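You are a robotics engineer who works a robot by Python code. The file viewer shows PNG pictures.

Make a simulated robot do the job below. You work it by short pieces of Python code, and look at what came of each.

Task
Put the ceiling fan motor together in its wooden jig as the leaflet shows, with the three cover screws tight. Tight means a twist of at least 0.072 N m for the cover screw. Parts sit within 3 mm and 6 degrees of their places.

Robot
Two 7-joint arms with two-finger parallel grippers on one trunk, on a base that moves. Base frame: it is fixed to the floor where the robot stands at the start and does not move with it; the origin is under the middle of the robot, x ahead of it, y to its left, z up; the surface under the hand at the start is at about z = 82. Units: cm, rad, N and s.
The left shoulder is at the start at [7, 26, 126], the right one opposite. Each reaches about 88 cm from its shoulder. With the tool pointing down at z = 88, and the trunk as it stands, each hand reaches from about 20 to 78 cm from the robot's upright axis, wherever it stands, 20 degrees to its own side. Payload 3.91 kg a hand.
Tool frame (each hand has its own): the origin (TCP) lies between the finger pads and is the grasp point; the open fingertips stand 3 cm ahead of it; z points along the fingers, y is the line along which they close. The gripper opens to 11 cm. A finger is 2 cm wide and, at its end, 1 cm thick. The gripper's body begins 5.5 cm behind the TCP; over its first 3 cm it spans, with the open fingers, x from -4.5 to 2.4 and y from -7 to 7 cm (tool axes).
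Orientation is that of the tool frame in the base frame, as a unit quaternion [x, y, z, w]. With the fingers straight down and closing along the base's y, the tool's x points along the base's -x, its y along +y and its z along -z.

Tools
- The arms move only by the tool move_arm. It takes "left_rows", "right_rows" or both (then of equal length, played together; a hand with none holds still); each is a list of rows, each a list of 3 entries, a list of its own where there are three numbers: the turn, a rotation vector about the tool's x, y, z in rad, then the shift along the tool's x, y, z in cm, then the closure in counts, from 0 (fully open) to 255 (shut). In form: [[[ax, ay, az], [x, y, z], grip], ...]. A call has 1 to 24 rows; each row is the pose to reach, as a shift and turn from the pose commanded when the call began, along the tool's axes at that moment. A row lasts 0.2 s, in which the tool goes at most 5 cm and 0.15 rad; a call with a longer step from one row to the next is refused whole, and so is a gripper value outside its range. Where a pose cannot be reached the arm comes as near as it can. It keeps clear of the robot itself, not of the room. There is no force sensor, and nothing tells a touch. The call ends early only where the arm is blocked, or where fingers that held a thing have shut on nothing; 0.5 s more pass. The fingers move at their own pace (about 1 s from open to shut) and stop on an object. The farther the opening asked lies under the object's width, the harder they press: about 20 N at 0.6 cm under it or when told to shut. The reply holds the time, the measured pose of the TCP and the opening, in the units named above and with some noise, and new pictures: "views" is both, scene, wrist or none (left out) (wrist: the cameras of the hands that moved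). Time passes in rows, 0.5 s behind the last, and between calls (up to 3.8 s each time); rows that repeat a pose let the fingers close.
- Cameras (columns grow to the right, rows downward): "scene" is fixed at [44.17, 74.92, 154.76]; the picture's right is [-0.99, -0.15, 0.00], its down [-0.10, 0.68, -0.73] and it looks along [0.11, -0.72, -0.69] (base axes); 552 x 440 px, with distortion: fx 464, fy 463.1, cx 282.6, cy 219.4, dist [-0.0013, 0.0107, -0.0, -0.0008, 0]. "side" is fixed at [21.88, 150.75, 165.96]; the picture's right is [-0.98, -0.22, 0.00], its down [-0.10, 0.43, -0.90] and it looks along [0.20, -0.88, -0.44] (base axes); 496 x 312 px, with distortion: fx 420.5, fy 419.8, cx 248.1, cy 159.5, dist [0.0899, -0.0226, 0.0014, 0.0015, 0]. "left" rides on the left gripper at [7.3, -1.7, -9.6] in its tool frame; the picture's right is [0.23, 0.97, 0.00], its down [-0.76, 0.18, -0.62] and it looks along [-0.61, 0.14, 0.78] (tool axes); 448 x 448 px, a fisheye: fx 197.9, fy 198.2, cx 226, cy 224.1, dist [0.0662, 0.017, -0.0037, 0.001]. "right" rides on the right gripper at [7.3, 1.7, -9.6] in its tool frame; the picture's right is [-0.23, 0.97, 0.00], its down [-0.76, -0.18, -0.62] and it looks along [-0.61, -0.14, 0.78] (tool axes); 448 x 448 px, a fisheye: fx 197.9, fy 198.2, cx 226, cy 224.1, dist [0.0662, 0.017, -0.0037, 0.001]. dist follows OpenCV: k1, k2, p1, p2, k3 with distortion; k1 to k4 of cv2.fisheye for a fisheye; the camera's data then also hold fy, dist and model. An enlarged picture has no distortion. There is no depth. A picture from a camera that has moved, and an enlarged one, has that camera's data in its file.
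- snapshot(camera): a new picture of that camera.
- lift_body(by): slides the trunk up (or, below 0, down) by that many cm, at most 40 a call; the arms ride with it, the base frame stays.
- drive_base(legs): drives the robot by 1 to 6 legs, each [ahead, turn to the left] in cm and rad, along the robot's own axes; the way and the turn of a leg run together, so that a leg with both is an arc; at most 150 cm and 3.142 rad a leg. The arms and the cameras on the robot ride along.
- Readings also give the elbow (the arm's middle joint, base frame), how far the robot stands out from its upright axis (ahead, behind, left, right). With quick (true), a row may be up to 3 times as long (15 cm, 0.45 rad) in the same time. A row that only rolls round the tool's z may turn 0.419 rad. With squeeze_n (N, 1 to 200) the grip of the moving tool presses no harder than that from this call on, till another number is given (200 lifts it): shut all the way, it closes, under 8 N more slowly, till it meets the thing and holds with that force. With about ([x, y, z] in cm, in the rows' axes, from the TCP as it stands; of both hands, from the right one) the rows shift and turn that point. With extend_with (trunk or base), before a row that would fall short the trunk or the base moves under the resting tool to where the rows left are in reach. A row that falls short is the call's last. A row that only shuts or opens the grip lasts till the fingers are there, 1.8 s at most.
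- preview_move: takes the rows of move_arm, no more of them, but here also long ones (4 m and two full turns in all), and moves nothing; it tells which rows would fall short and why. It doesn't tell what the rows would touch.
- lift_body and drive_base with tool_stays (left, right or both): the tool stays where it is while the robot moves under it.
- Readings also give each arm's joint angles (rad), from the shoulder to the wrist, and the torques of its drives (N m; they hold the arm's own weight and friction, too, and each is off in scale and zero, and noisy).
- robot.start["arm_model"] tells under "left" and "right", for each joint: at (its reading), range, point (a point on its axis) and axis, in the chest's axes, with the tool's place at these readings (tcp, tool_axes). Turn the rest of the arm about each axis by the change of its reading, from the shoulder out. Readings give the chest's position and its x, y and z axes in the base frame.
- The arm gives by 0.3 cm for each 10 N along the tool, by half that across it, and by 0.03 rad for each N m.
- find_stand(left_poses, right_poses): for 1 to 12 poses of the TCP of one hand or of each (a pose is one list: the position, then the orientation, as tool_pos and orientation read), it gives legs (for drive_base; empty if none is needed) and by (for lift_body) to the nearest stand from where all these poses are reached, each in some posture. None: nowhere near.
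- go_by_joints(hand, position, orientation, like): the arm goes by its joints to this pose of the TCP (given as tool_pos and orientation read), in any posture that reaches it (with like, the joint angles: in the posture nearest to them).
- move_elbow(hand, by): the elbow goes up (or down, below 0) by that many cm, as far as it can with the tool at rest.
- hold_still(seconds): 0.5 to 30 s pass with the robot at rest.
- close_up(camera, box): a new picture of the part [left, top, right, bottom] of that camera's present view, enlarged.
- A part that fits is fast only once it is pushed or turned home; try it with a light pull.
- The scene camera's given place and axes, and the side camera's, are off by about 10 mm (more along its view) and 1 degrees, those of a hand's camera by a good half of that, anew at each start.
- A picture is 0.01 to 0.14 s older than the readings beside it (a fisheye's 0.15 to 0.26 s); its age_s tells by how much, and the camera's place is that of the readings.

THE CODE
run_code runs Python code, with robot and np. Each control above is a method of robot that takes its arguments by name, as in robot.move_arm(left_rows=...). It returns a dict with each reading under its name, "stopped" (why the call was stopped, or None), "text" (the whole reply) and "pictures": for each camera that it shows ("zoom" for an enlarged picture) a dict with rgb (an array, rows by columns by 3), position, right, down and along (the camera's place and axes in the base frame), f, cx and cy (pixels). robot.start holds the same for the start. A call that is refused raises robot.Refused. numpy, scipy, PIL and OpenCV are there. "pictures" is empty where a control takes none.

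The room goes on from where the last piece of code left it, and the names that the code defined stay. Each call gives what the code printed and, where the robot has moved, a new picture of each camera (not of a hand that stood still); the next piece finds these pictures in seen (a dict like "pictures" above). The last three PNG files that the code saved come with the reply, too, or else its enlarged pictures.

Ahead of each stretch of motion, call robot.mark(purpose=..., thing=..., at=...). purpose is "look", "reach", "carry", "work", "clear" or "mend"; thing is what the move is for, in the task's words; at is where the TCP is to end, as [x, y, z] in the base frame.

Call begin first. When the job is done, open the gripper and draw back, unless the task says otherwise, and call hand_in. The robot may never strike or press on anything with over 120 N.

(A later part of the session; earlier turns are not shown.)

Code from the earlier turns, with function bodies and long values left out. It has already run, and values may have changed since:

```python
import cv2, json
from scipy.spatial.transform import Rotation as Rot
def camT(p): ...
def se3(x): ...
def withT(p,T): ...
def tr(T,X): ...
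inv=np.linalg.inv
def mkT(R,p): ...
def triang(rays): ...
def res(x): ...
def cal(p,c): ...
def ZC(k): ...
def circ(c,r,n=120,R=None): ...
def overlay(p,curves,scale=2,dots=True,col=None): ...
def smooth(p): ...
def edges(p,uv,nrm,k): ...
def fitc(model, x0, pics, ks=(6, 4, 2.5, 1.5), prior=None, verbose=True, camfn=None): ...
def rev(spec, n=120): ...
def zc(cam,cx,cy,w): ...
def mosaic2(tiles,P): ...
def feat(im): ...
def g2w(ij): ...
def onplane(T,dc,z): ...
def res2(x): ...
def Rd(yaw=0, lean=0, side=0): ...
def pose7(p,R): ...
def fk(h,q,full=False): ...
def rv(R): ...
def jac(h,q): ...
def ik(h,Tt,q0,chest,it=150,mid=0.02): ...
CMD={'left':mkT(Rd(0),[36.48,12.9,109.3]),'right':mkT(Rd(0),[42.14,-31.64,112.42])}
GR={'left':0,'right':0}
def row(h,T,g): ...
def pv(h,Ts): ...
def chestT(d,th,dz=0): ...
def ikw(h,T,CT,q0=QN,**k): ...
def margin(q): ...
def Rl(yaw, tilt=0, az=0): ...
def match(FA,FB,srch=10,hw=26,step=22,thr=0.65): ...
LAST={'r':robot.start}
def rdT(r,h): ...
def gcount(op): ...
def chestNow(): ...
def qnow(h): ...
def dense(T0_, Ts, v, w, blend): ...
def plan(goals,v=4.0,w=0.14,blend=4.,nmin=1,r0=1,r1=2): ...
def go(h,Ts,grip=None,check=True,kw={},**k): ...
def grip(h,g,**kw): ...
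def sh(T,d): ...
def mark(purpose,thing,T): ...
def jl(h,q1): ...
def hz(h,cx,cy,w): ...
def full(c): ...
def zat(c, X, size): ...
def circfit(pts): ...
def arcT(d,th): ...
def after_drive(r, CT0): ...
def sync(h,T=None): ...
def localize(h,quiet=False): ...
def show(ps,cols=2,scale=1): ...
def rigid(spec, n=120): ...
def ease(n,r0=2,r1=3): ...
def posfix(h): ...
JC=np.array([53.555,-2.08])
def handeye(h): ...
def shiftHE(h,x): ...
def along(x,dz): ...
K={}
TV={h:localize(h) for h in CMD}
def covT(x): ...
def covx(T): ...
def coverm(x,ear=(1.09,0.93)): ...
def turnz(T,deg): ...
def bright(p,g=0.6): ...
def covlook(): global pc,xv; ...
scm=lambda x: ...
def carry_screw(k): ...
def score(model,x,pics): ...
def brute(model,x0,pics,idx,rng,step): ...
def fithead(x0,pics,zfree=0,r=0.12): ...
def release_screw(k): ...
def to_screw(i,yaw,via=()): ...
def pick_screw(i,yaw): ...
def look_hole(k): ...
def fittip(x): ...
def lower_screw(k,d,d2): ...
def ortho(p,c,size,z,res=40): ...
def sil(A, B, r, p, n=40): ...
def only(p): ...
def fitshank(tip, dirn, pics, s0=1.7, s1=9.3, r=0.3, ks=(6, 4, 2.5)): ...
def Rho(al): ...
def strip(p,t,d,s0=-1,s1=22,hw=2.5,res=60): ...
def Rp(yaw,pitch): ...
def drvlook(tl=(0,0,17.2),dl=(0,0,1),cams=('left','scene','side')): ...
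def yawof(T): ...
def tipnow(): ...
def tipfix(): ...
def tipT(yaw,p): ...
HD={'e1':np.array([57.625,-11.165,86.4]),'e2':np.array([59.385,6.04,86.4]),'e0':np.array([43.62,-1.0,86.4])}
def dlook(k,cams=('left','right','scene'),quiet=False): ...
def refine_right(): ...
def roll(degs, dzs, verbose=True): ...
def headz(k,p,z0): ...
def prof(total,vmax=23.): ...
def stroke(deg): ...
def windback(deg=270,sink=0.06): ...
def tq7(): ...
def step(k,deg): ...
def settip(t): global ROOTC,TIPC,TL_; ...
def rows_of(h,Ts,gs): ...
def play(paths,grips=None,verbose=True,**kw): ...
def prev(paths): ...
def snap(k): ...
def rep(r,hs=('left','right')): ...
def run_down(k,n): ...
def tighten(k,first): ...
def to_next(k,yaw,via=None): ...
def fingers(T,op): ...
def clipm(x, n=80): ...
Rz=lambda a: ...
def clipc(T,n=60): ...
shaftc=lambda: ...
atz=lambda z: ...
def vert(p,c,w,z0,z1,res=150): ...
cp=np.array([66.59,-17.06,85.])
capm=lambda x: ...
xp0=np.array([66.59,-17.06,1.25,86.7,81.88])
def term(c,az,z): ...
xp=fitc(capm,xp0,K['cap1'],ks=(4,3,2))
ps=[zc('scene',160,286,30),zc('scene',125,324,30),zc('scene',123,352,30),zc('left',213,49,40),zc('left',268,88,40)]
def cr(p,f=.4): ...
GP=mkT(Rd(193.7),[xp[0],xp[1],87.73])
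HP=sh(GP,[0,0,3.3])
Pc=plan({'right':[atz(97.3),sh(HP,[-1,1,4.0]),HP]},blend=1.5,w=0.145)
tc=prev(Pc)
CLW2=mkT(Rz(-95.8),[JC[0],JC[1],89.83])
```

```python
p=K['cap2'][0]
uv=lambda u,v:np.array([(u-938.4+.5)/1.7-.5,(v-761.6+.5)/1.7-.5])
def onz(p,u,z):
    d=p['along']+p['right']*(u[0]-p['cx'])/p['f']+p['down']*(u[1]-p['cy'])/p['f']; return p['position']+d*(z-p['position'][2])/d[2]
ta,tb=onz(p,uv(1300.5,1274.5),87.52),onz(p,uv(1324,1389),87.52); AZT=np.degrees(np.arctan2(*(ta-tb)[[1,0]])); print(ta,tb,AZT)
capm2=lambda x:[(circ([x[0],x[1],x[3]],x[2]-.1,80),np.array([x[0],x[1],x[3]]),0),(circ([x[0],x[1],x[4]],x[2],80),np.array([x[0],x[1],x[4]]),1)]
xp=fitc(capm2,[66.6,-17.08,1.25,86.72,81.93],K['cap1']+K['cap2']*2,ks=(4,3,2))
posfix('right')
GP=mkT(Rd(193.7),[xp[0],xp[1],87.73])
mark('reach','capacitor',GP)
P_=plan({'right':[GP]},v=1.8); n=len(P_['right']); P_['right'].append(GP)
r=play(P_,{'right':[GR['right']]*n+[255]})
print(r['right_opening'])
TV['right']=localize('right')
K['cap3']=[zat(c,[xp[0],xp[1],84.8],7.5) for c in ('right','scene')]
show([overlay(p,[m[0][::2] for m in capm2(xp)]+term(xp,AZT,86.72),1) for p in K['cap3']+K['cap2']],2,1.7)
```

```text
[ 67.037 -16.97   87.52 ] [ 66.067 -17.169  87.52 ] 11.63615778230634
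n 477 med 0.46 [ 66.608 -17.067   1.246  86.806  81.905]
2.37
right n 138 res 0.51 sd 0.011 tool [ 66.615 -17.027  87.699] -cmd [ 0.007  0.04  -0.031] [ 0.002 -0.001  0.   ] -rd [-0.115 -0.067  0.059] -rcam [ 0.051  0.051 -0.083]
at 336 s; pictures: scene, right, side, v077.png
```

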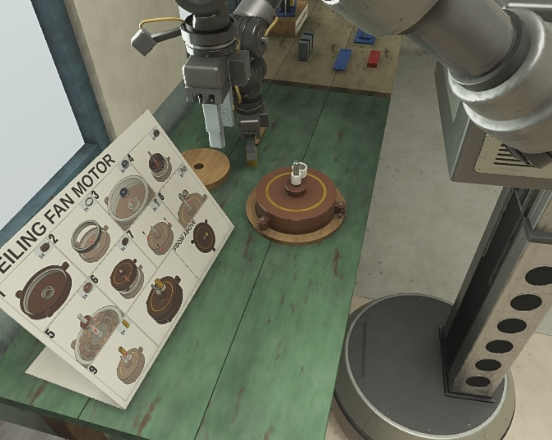

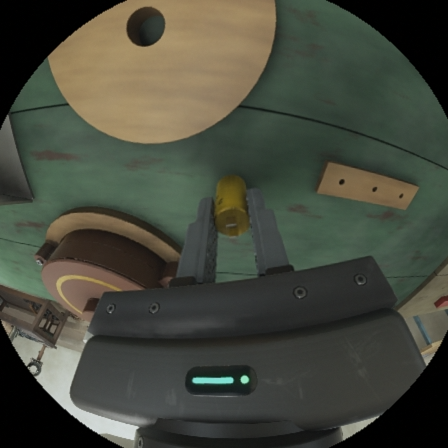

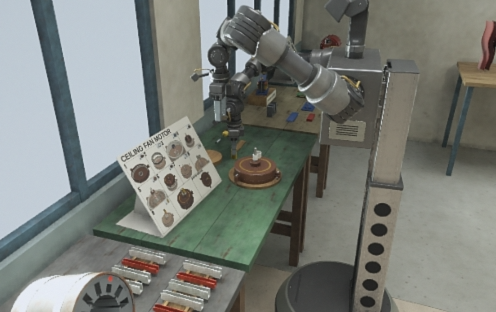

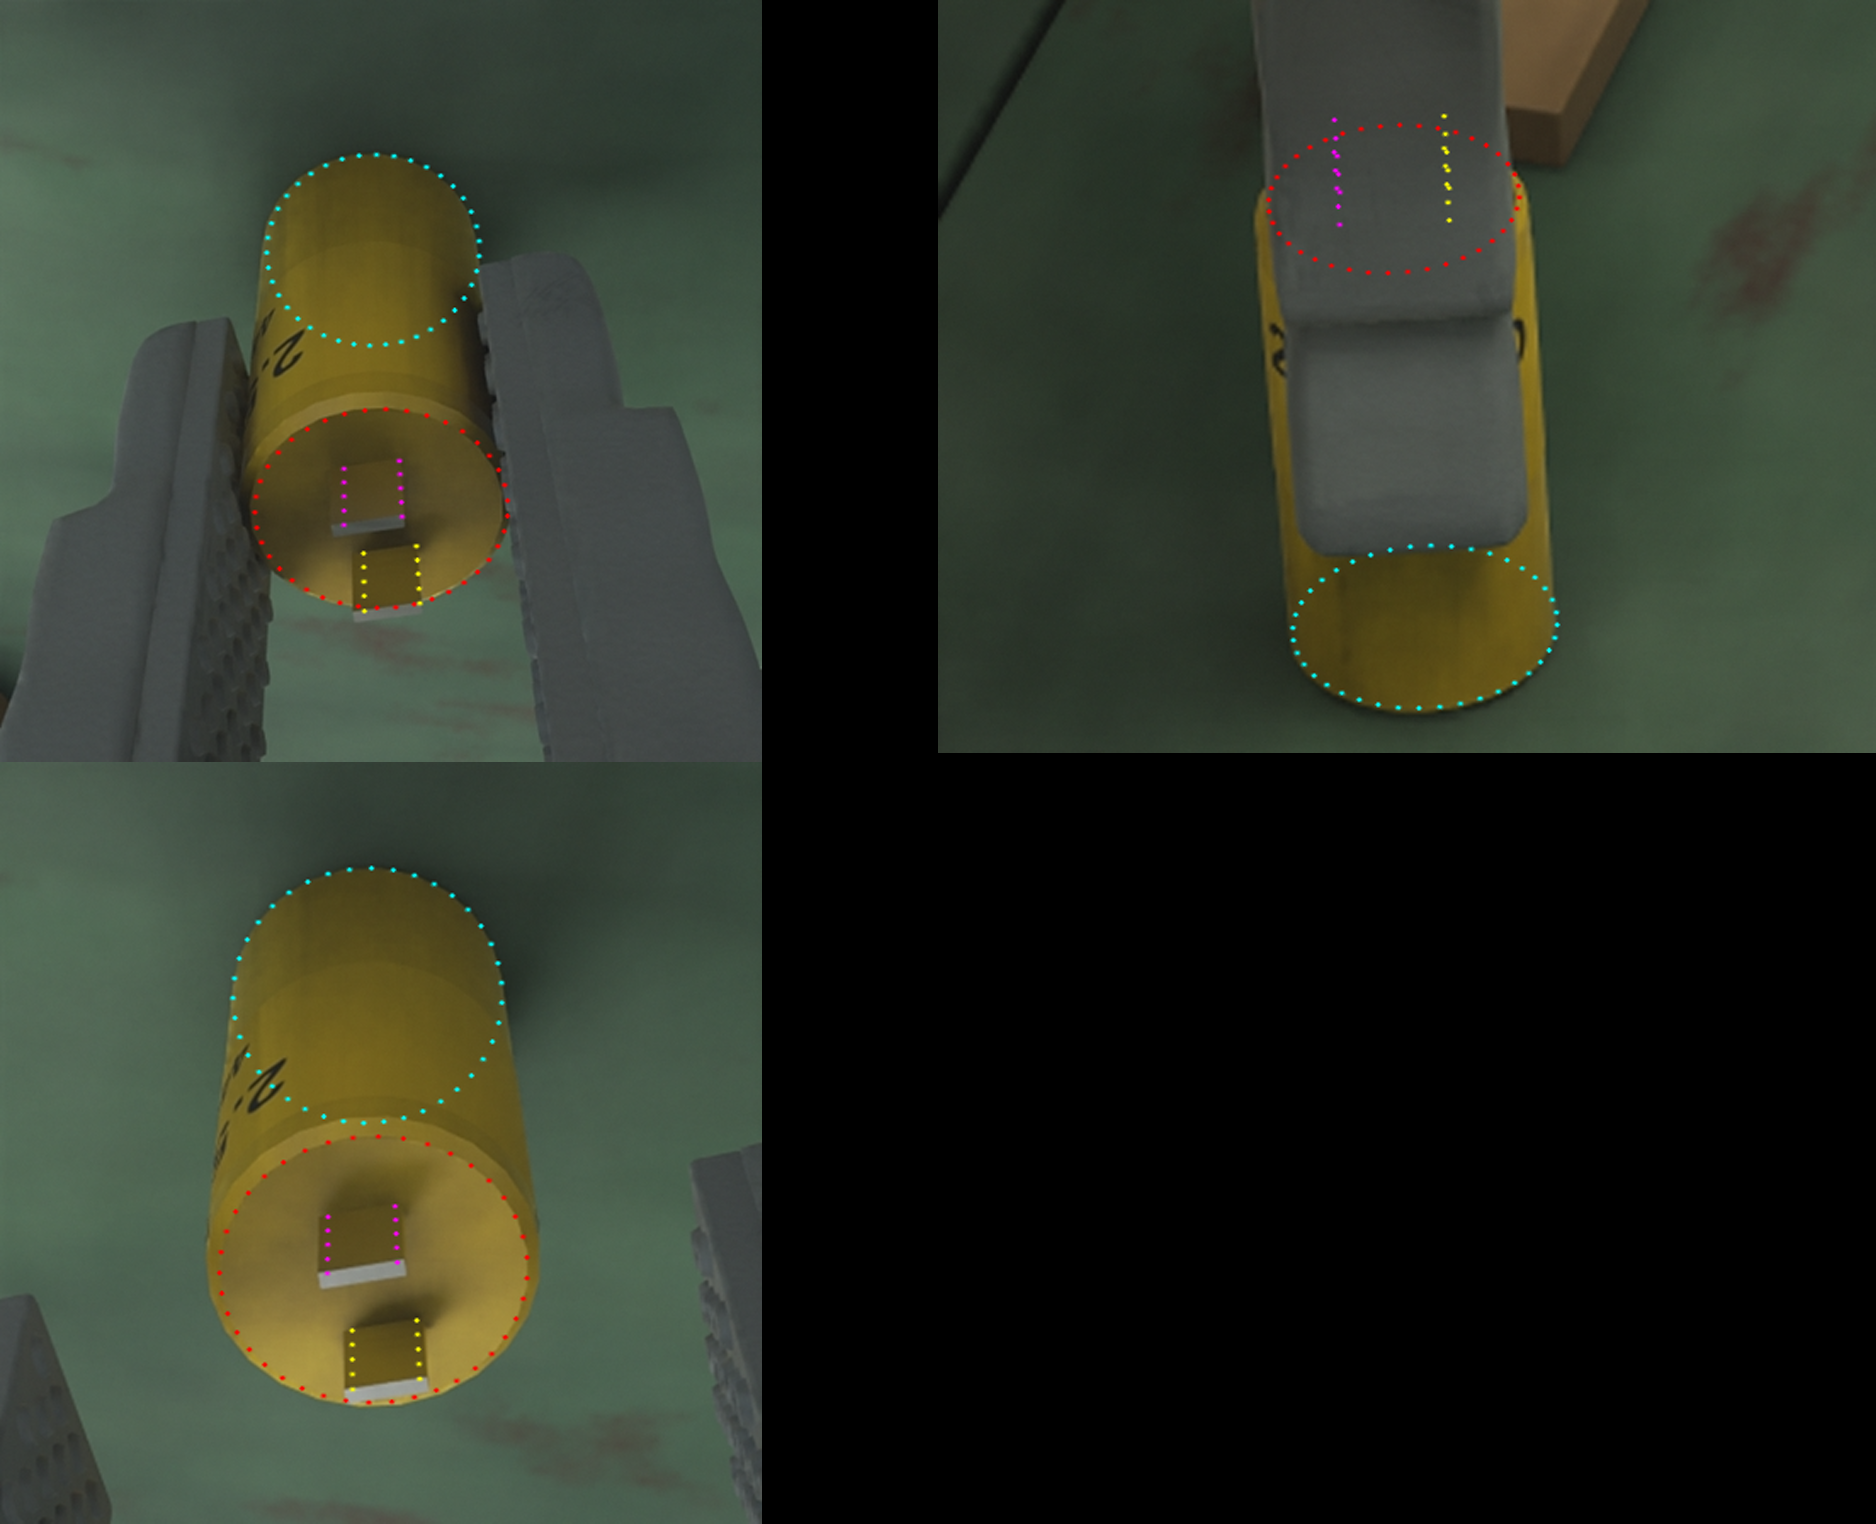

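```python
CPT=inv(TV['right'])@mkT(Rz(AZT),[66.603,-17.04,81.83]); print(CPT[:3,3])
def clT(x): return mkT(Rot.from_rotvec([x[3],x[4],0]).as_matrix()@Rz(np.degrees(x[5])),x[:3])
def clipr(x,n=80):
    T=clT(x); return [(tr(T,circ(c,r_,n)),tr(T,c),s) for c,r_,s in [([0,0,2.16],1.05,0),([2.9,0,1.91],1.6,0),([2.9,0,1.85],1.285,0),([0,0,0.03],1.05,1),([2.9,0,0.03],1.6,1)]]
K['clip11']=[zat(c,[JC[0],JC[1]-1.7,91.5],8) for c in ('scene','left','side')]
xk=fitc(clipr,[JC[0],JC[1],89.82,0.02,0,np.radians(-95.8)],K['clip11'],ks=(5,3,2),prior=lambda x:[(x[0]-JC[0])*50,(x[1]-JC[1])*50]); CUP=tr(clT(xk),[2.9,0,1.95]); print(CUP,np.degrees(xk[3:]))
posfix('right')
R_=Rd(193.7+(-95.8-AZT))
HK=mkT(R_,CUP+[0,0,.9]-R_@CPT[:3,3])
mark('carry','capacitor',sh(HK,[0,0,-2.5]))
P_=plan({'right':[sh(CMD['right'],[0,0,5]),turnz(sh(HK,[1.3,-1.3,1.2]),4),HK]},blend=2,w=0.145); tc=prev(P_); print(tc); print(np.round([tr(T,CPT[:3,3]) for T in P_['right']],1)); assert tc.startswith('every row')
r=play(P_)
TV['right']=localize('right'); TV['left']=localize('left',quiet=True)
Wp=TV['right']@CPT; print(Wp,np.degrees(np.arctan2(Wp[1,0],Wp[0,0])))
capc=lambda T:[tr(T,circ([0,0,.08],1.25,40)),tr(T,circ([0,0,4.98],1.15,40))]
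K['cap4']=[zat(c,CUP+[0,0,1.0],7.5) for c in ('right','scene','side','left')]
show([overlay(p,[m[0][::2] for m in clipr(xk)]+capc(Wp),1) for p in K['cap4']],2,1.7)
```

```text
[-0.024  0.02   5.869]
n 668 med 0.53 [53.541 -2.052 89.785  0.006  0.001 -1.686]
[53.212 -4.946 91.717] [  0.364   0.081 -96.582]
every row is in reach
[[ 66.6 -17.1  83.8]
 [ 66.3 -16.8  86.8]
 [ 65.4 -16.   87.5]
 [ 64.5 -15.2  88.1]
 [ 63.5 -14.3  88.6]
 [ 62.6 -13.5  89.2]
 [ 61.6 -12.6  89.7]
 [ 60.7 -11.8  90.3]
 [ 59.7 -10.9  90.8]
 [ 58.8 -10.1  91.3]
 [ 57.8  -9.2  91.9]
 [ 56.9  -8.4  92.4]
 [ 55.9  -7.5  93. ]
 [ 55.   -6.7  93.5]
 [ 54.1  -5.8  93.4]
 [ 53.3  -5.   92.7]
 [ 53.2  -4.9  92.6]]
right n 213 res 0.48 sd 0.008 tool [53.247 -5.027 98.374] -cmd [ 0.016 -0.057 -0.112] [ 0.003 -0.002 -0.004] -rd [-0.073 -0.177 -0.006] -rcam [ 0.111 -0.125 -0.176]
[[-0.105  0.994 -0.001 53.242]
 [-0.994 -0.105 -0.005 -4.982]
 [-0.005  0.     1.    92.505]
 [ 0.     0.     0.     1.   ]] -96.05595241333364
at 340 s; pictures: scene, right, side, v078.png
```

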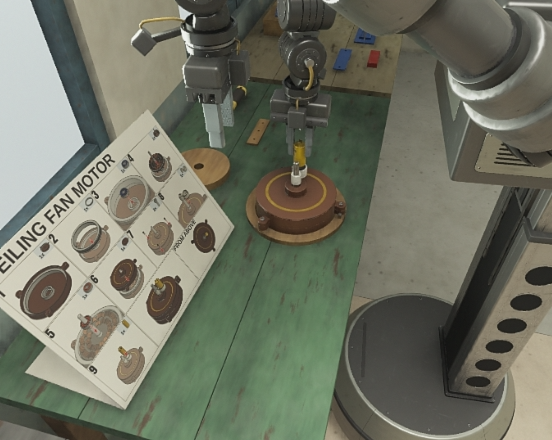

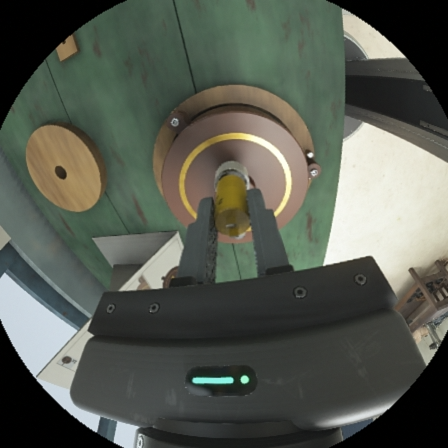

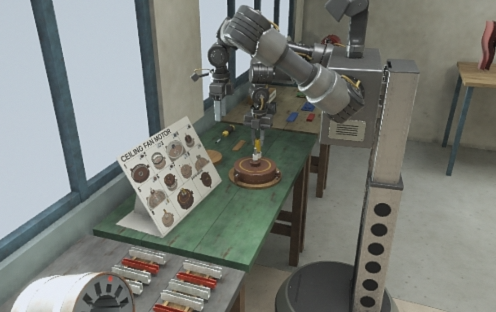

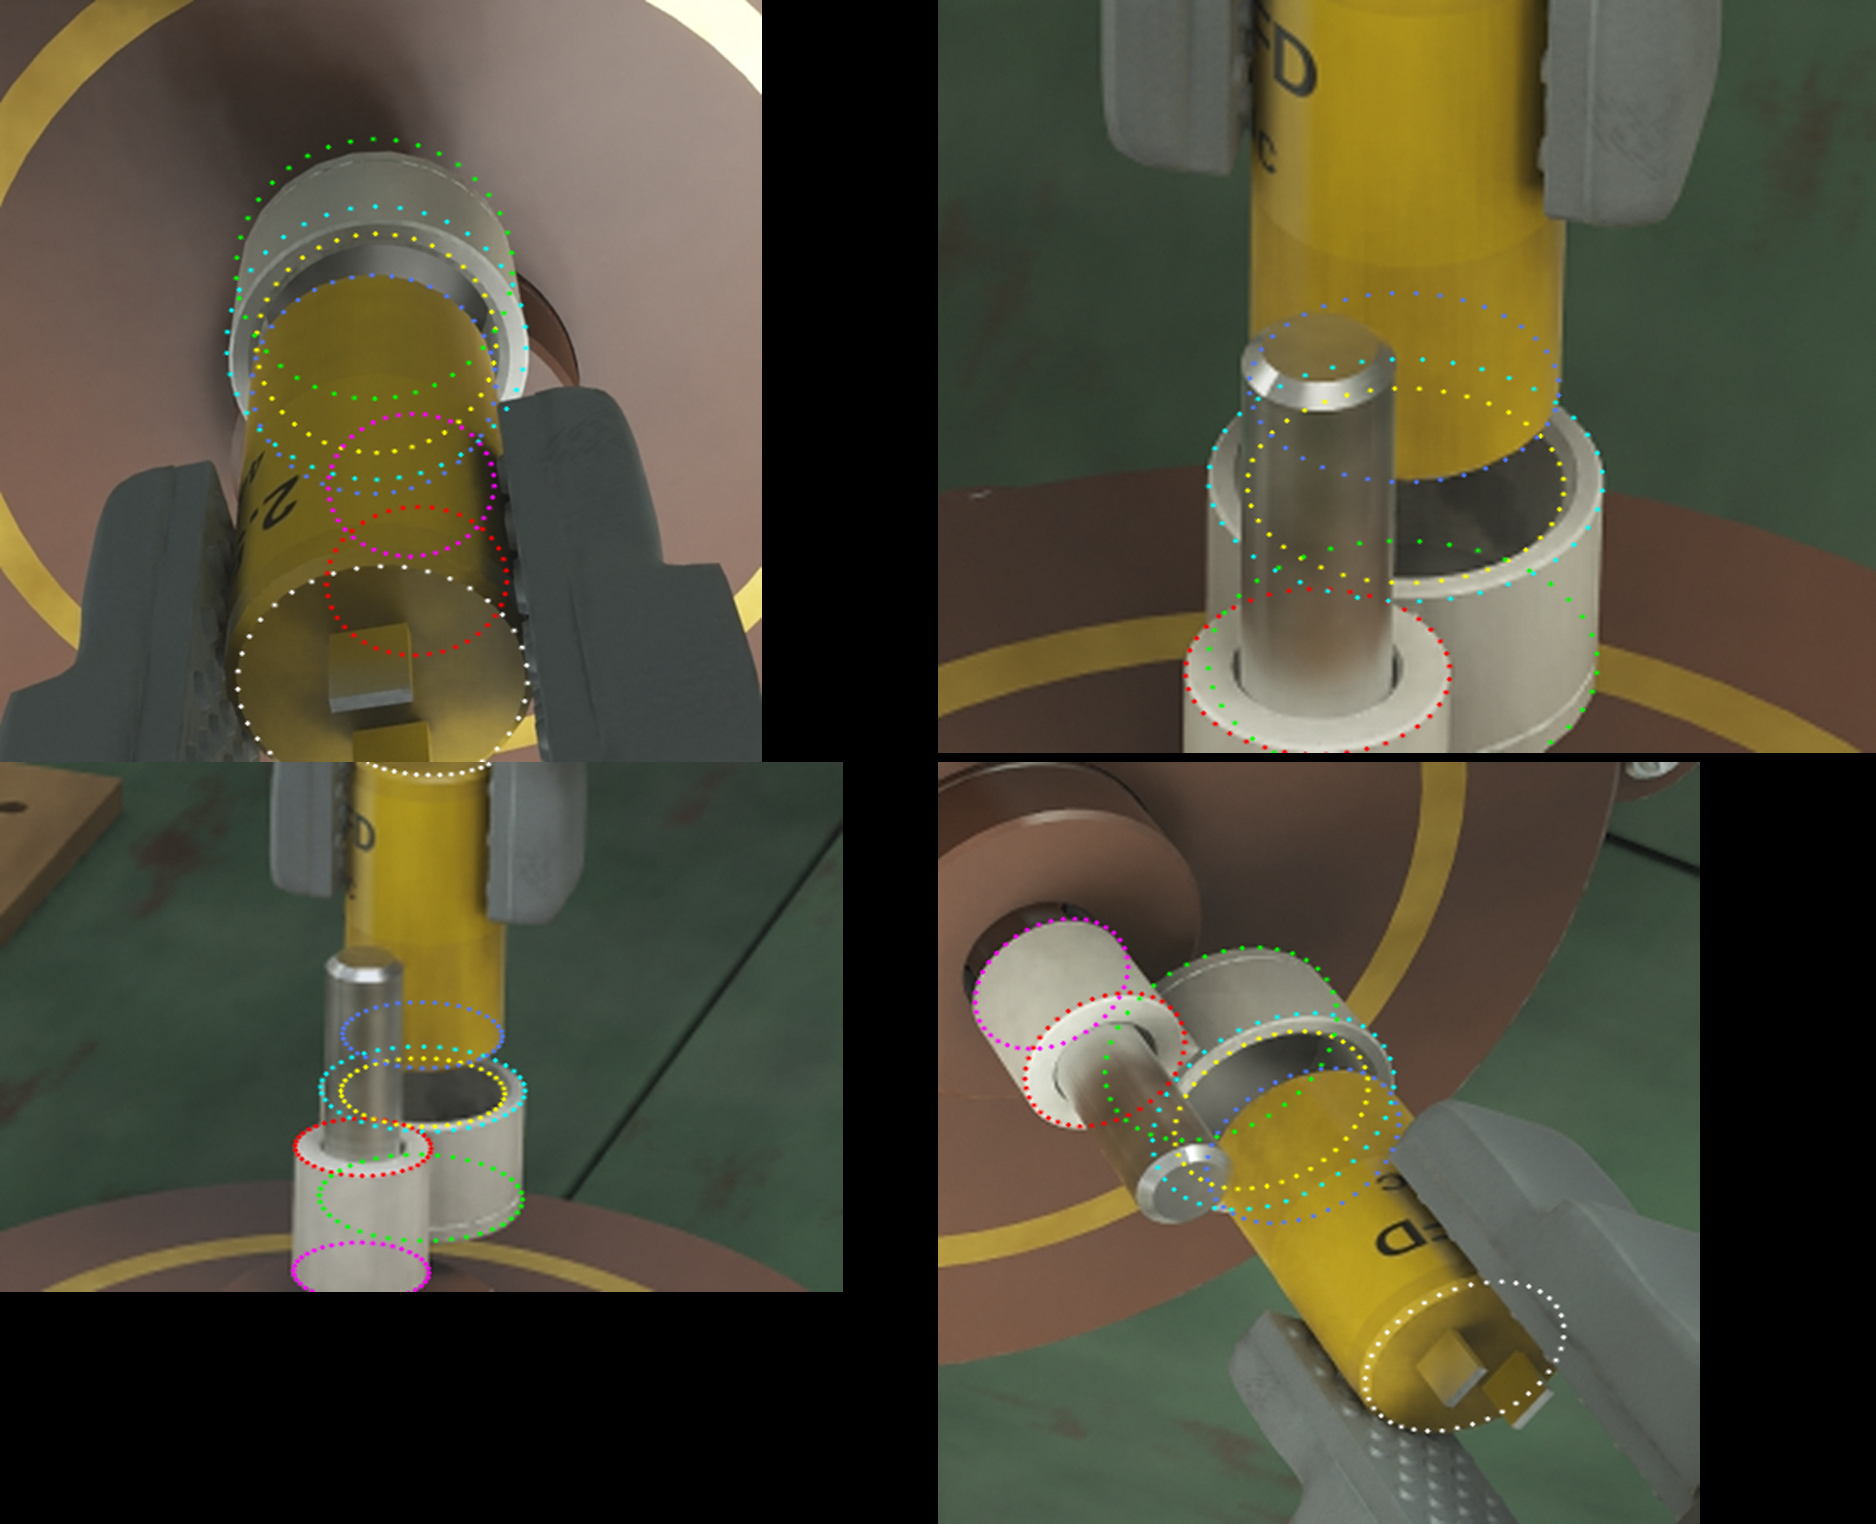

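```python
def vis(P,p):
    ok=np.ones(len(P),bool)
    for c,rr,z0,z1 in [(Wp[:2,3],1.32,92.45,97.6),(np.array(JC[:2]),.68,90,95.3),(np.array(JC[:2]),1.1,89.8,92.05)]:
        for t in np.arange(0.3,9,.1):
            d=p['position']-P; Q=P+t*d/np.linalg.norm(d,axis=1)[:,None]
            ok&=~((np.linalg.norm(Q[:,:2]-c,axis=1)<rr)&(Q[:,2]>z0)&(Q[:,2]<z1))
    return ok
def nearvis(c,s):
    def f(P,p):
        w=(p['position']-c)[:2]; w=w/np.linalg.norm(w); q=(P-c)[:,:2]; q=q/np.linalg.norm(q,axis=1)[:,None]
        return vis(P,p)&((q@w>0.2) if s else True)
    return f
def cupm(x,n=100):
    T=mkT(Rot.from_rotvec([x[3],x[4],0]).as_matrix(),x[:3]); return [(tr(T,circ(c,r_,n)),tr(T,c),nearvis(tr(T,c),s)) for c,r_,s in [([0,0,-.04],1.6,0),([0,0,-.1],1.285,0),([0,0,-1.92],1.6,1)]]
xu=fitc(cupm,[CUP[0],CUP[1]+.08,CUP[2]+.1,0,0],K['cap4'],ks=(5,3,2),prior=lambda x:[x[3]*100,x[4]*100])
show([overlay(p,[m[0][::2] for m in cupm(xu)]+[circ([JC[0],JC[1],89.15],2.36,60)],1) for p in K['cap4']],2,1.7)
```

```text
n 379 med 0.52 [53.205 -4.854 91.802  0.023 -0.009]
at 340 s; pictures: v079.png
```

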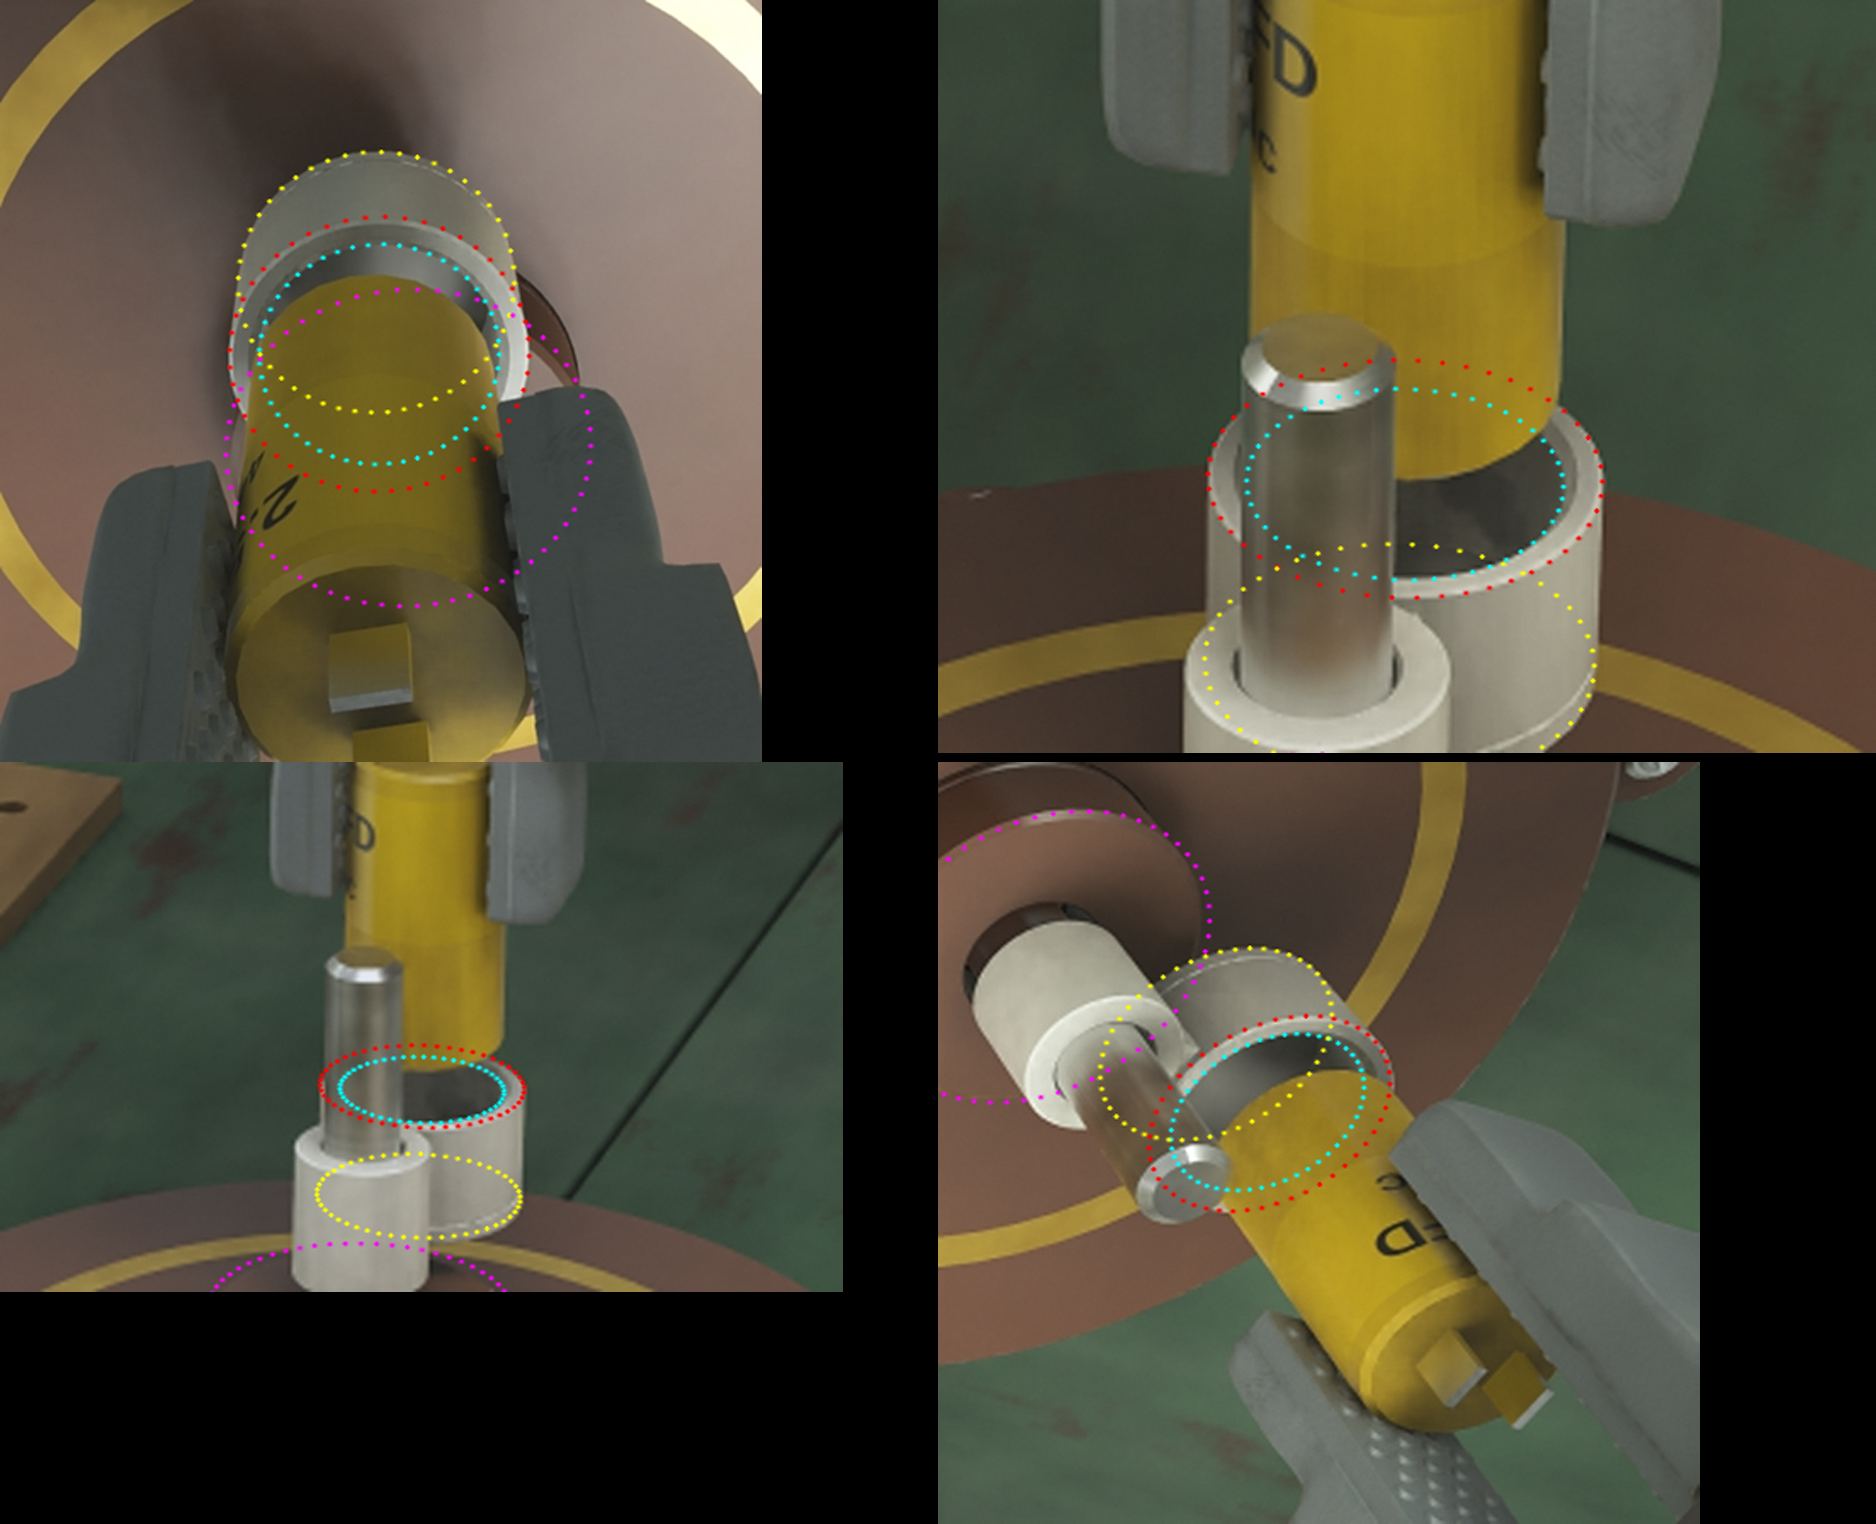

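```python
posfix('right')
C1=sh(CMD['right'],[-0.015,0.11,0]); zb1=Wp[2,3]
atc=lambda z:sh(C1,[0,0,z-zb1])
tq0=np.array(LAST['r']['right_joint torques'])
mark('carry','capacitor',atc(90.1))
r=play({'right':[atc(z) for z in (92.2,91.85,91.55,91.2,90.8,90.45,90.2,90.1)]})
def caplook(k):
    global Wp,xu2
    print(np.array(LAST['r']['right_joint torques'])-tq0,LAST['r']['right_opening'])
    TV['right']=localize('right')
    Wp=TV['right']@CPT; print(Wp[:3,3],Wp[:3,2],np.degrees(np.arctan2(Wp[1,0],Wp[0,0])))
    K[k]=[zat(c,CUP+[0,0,.3],8) for c in ('right','scene','side','left')]
    show([overlay(p,[m[0][::2] for m in cupm(xu)]+capc(Wp),1) for p in K[k]],2,1.7)
caplook('cap5')
```

```text
[-0.8  -0.58 -0.32  0.31  0.13 -0.17  0.  ] 2.37
right n 190 res 0.43 sd 0.007 tool [53.296 -4.899 96.174] -cmd [0.064 0.019 0.205] [ 0.003 -0.003 -0.004] -rd [-0.034 -0.039  0.184] -rcam [ 0.079 -0.213  0.056]
[53.294 -4.856 90.305] [-0.001 -0.005  1.   ] -96.03159054490385
at 342 s; pictures: scene, right, side, v080.png
```

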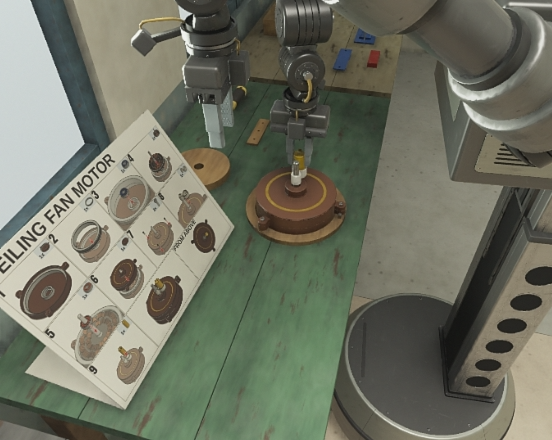

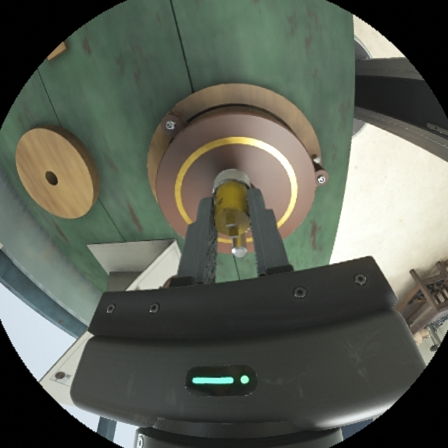

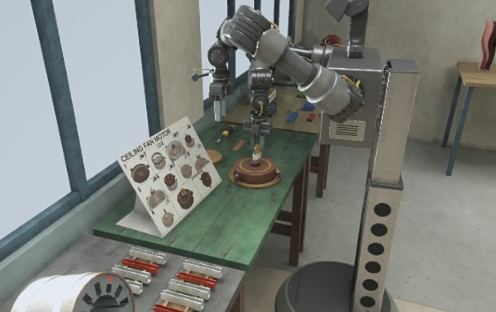

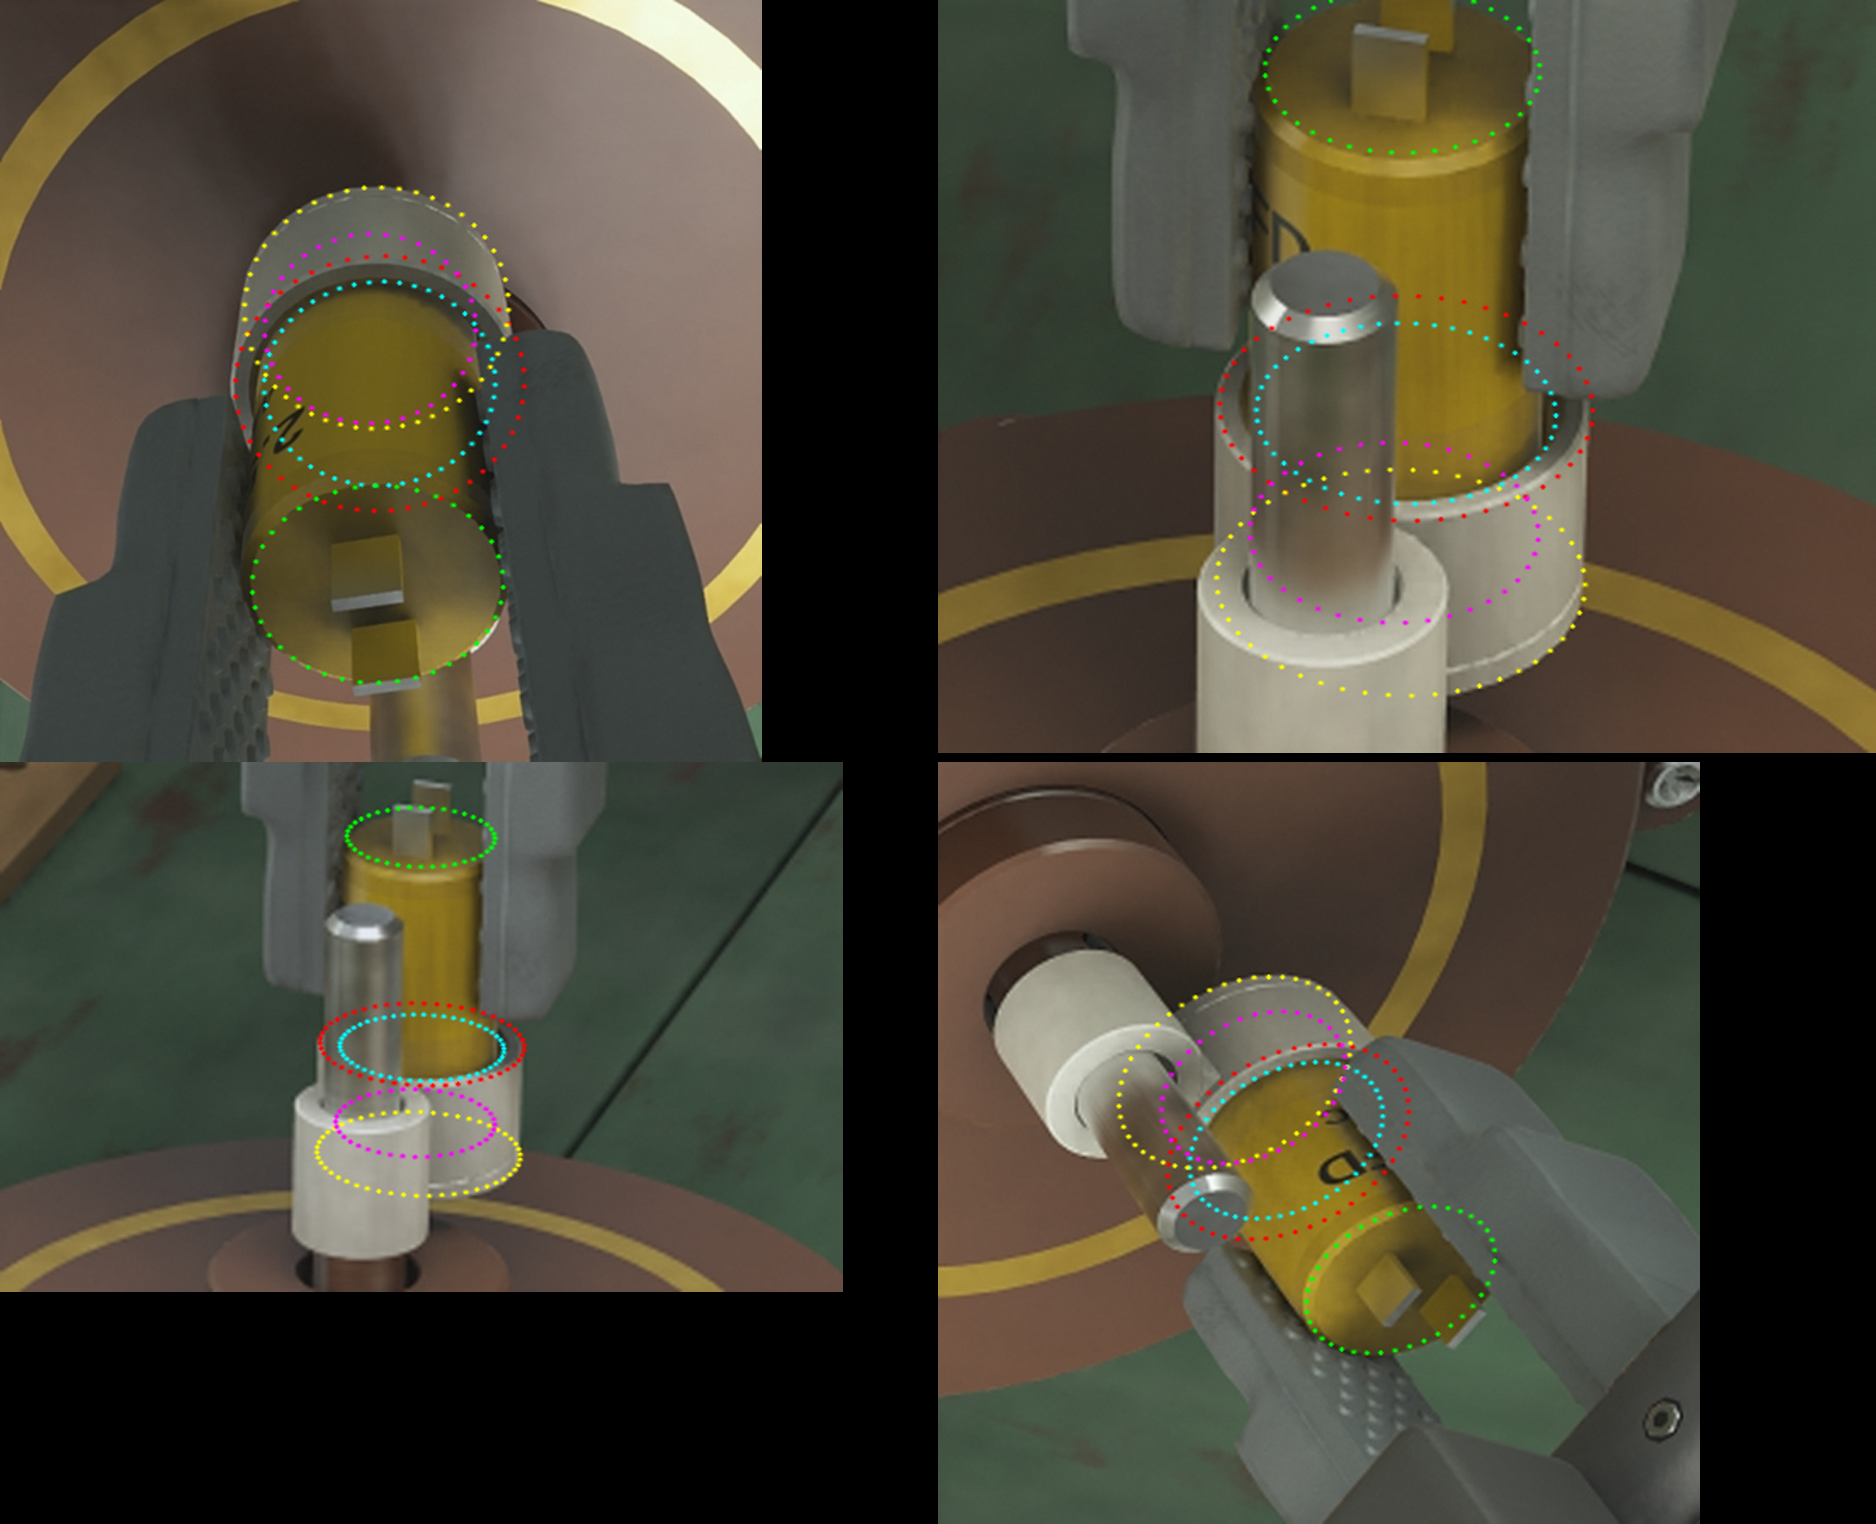

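```python
mark('work','capacitor',atc(89.8))
r=play({'right':[atc(z) for z in (89.88,89.8)]})
caplook('cap6')
```

```text
[-3.39 -0.09 -1.64  0.55  0.37 -0.03 -0.04] 2.37
right n 198 res 0.45 sd 0.007 tool [53.245 -4.895 95.98 ] -cmd [0.013 0.023 0.311] [ 0.003 -0.004 -0.005] -rd [-0.005 -0.125  0.05 ] -rcam [ 0.205 -0.112 -0.045]
[53.252 -4.849 90.111] [-0.003 -0.005  1.   ] -96.07879206235984
at 343 s; pictures: scene, side, v081.png
```

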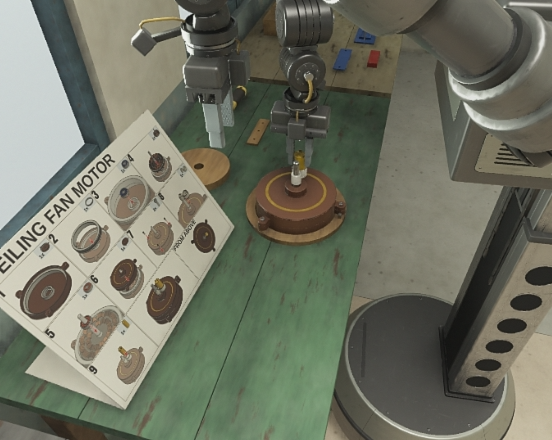

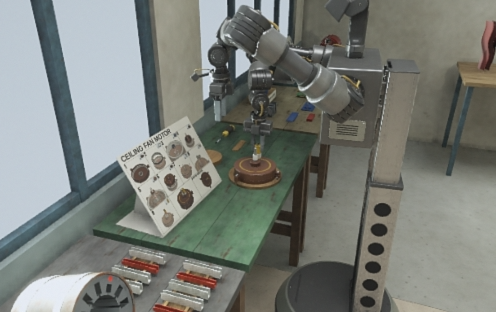

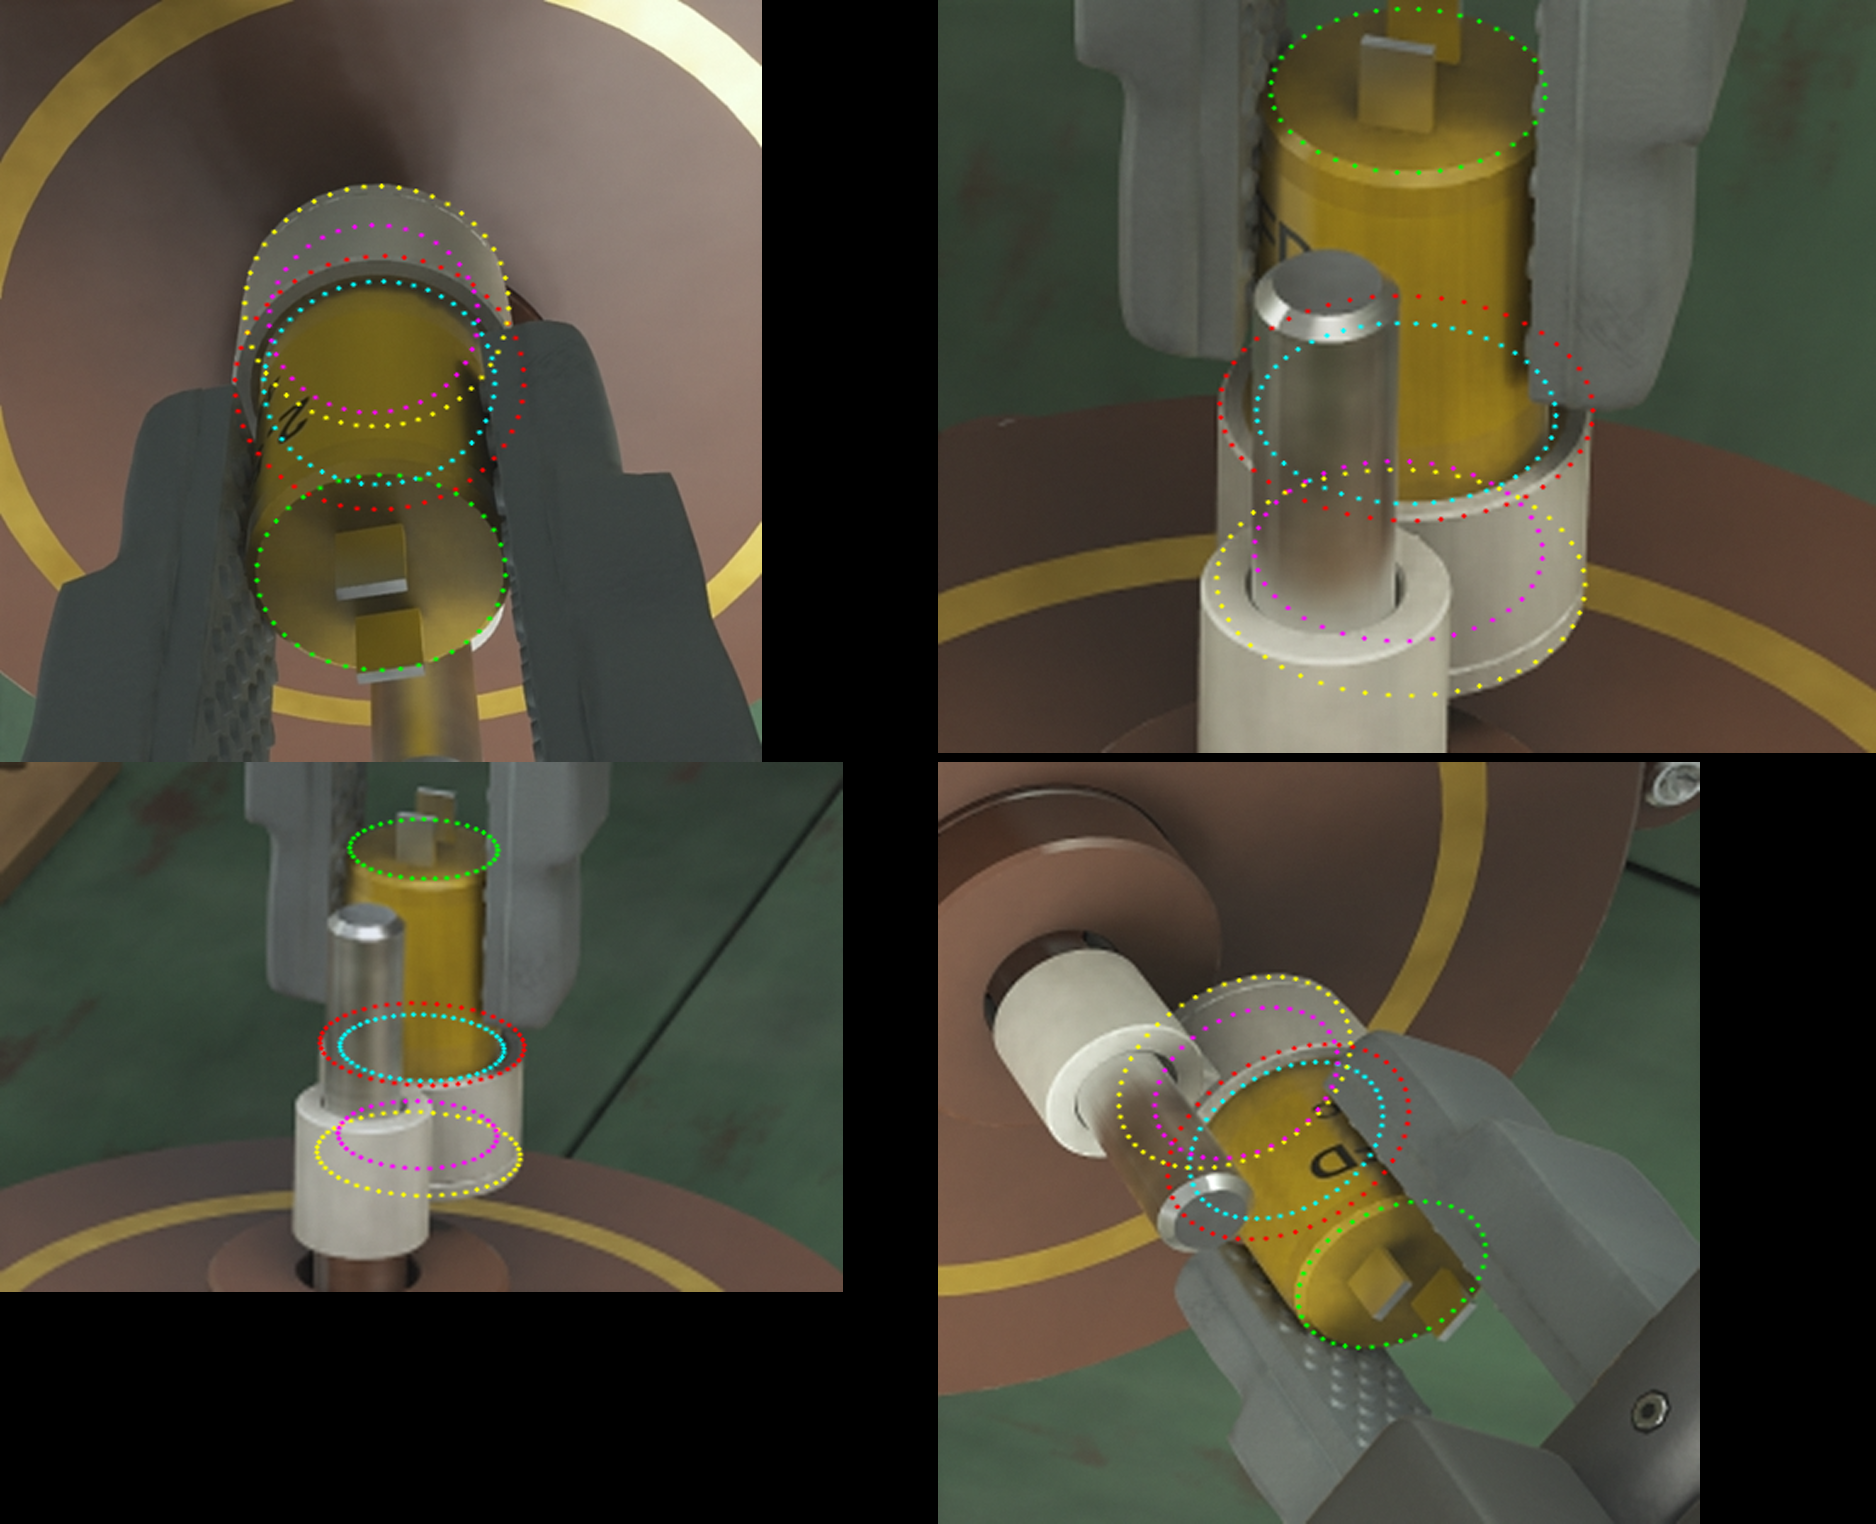

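```python
END=sh(atc(90.05),[0,-14,14])
mark('clear','capacitor',END)
r=play({'right':[atc(90.05),atc(90.05)]},{'right':[255,gcount(5.0)]})
Pc=plan({'right':[sh(atc(90.05),[0,0,7]),END]},blend=2.); tc=prev(Pc); print(tc); assert tc.startswith('every row')
r=play(Pc,{'right':0})
TV['right']=localize('right'); TV['left']=localize('left',quiet=True)
K['fin']=[zat(c,[JC[0],JC[1]-1.7,92.6],10) for c in ('right','scene','side','left')]
show(K['fin'],2,1.7)
show([zat('right',[JC[0],JC[1],87],28),zat('scene',[JC[0],JC[1],87],28),zat('right',HD['e1'] if 'e1' in HD else list(HD.values())[0],3),zat('left',[JC[0],JC[1],87],28)],2,1.7)
```

```text
every row is in reach
right n 554 res 0.51 sd 0.007 tool [ 53.117 -18.87  109.949] -cmd [-0.114  0.047  0.03 ] [ 0.007 -0.004 -0.002] -rd [ 0.017  0.06  -0.011] -rcam [ 0.147 -0.131 -0.109]
at 346 s; pictures: scene, right, side, v082.png, v083.png
```

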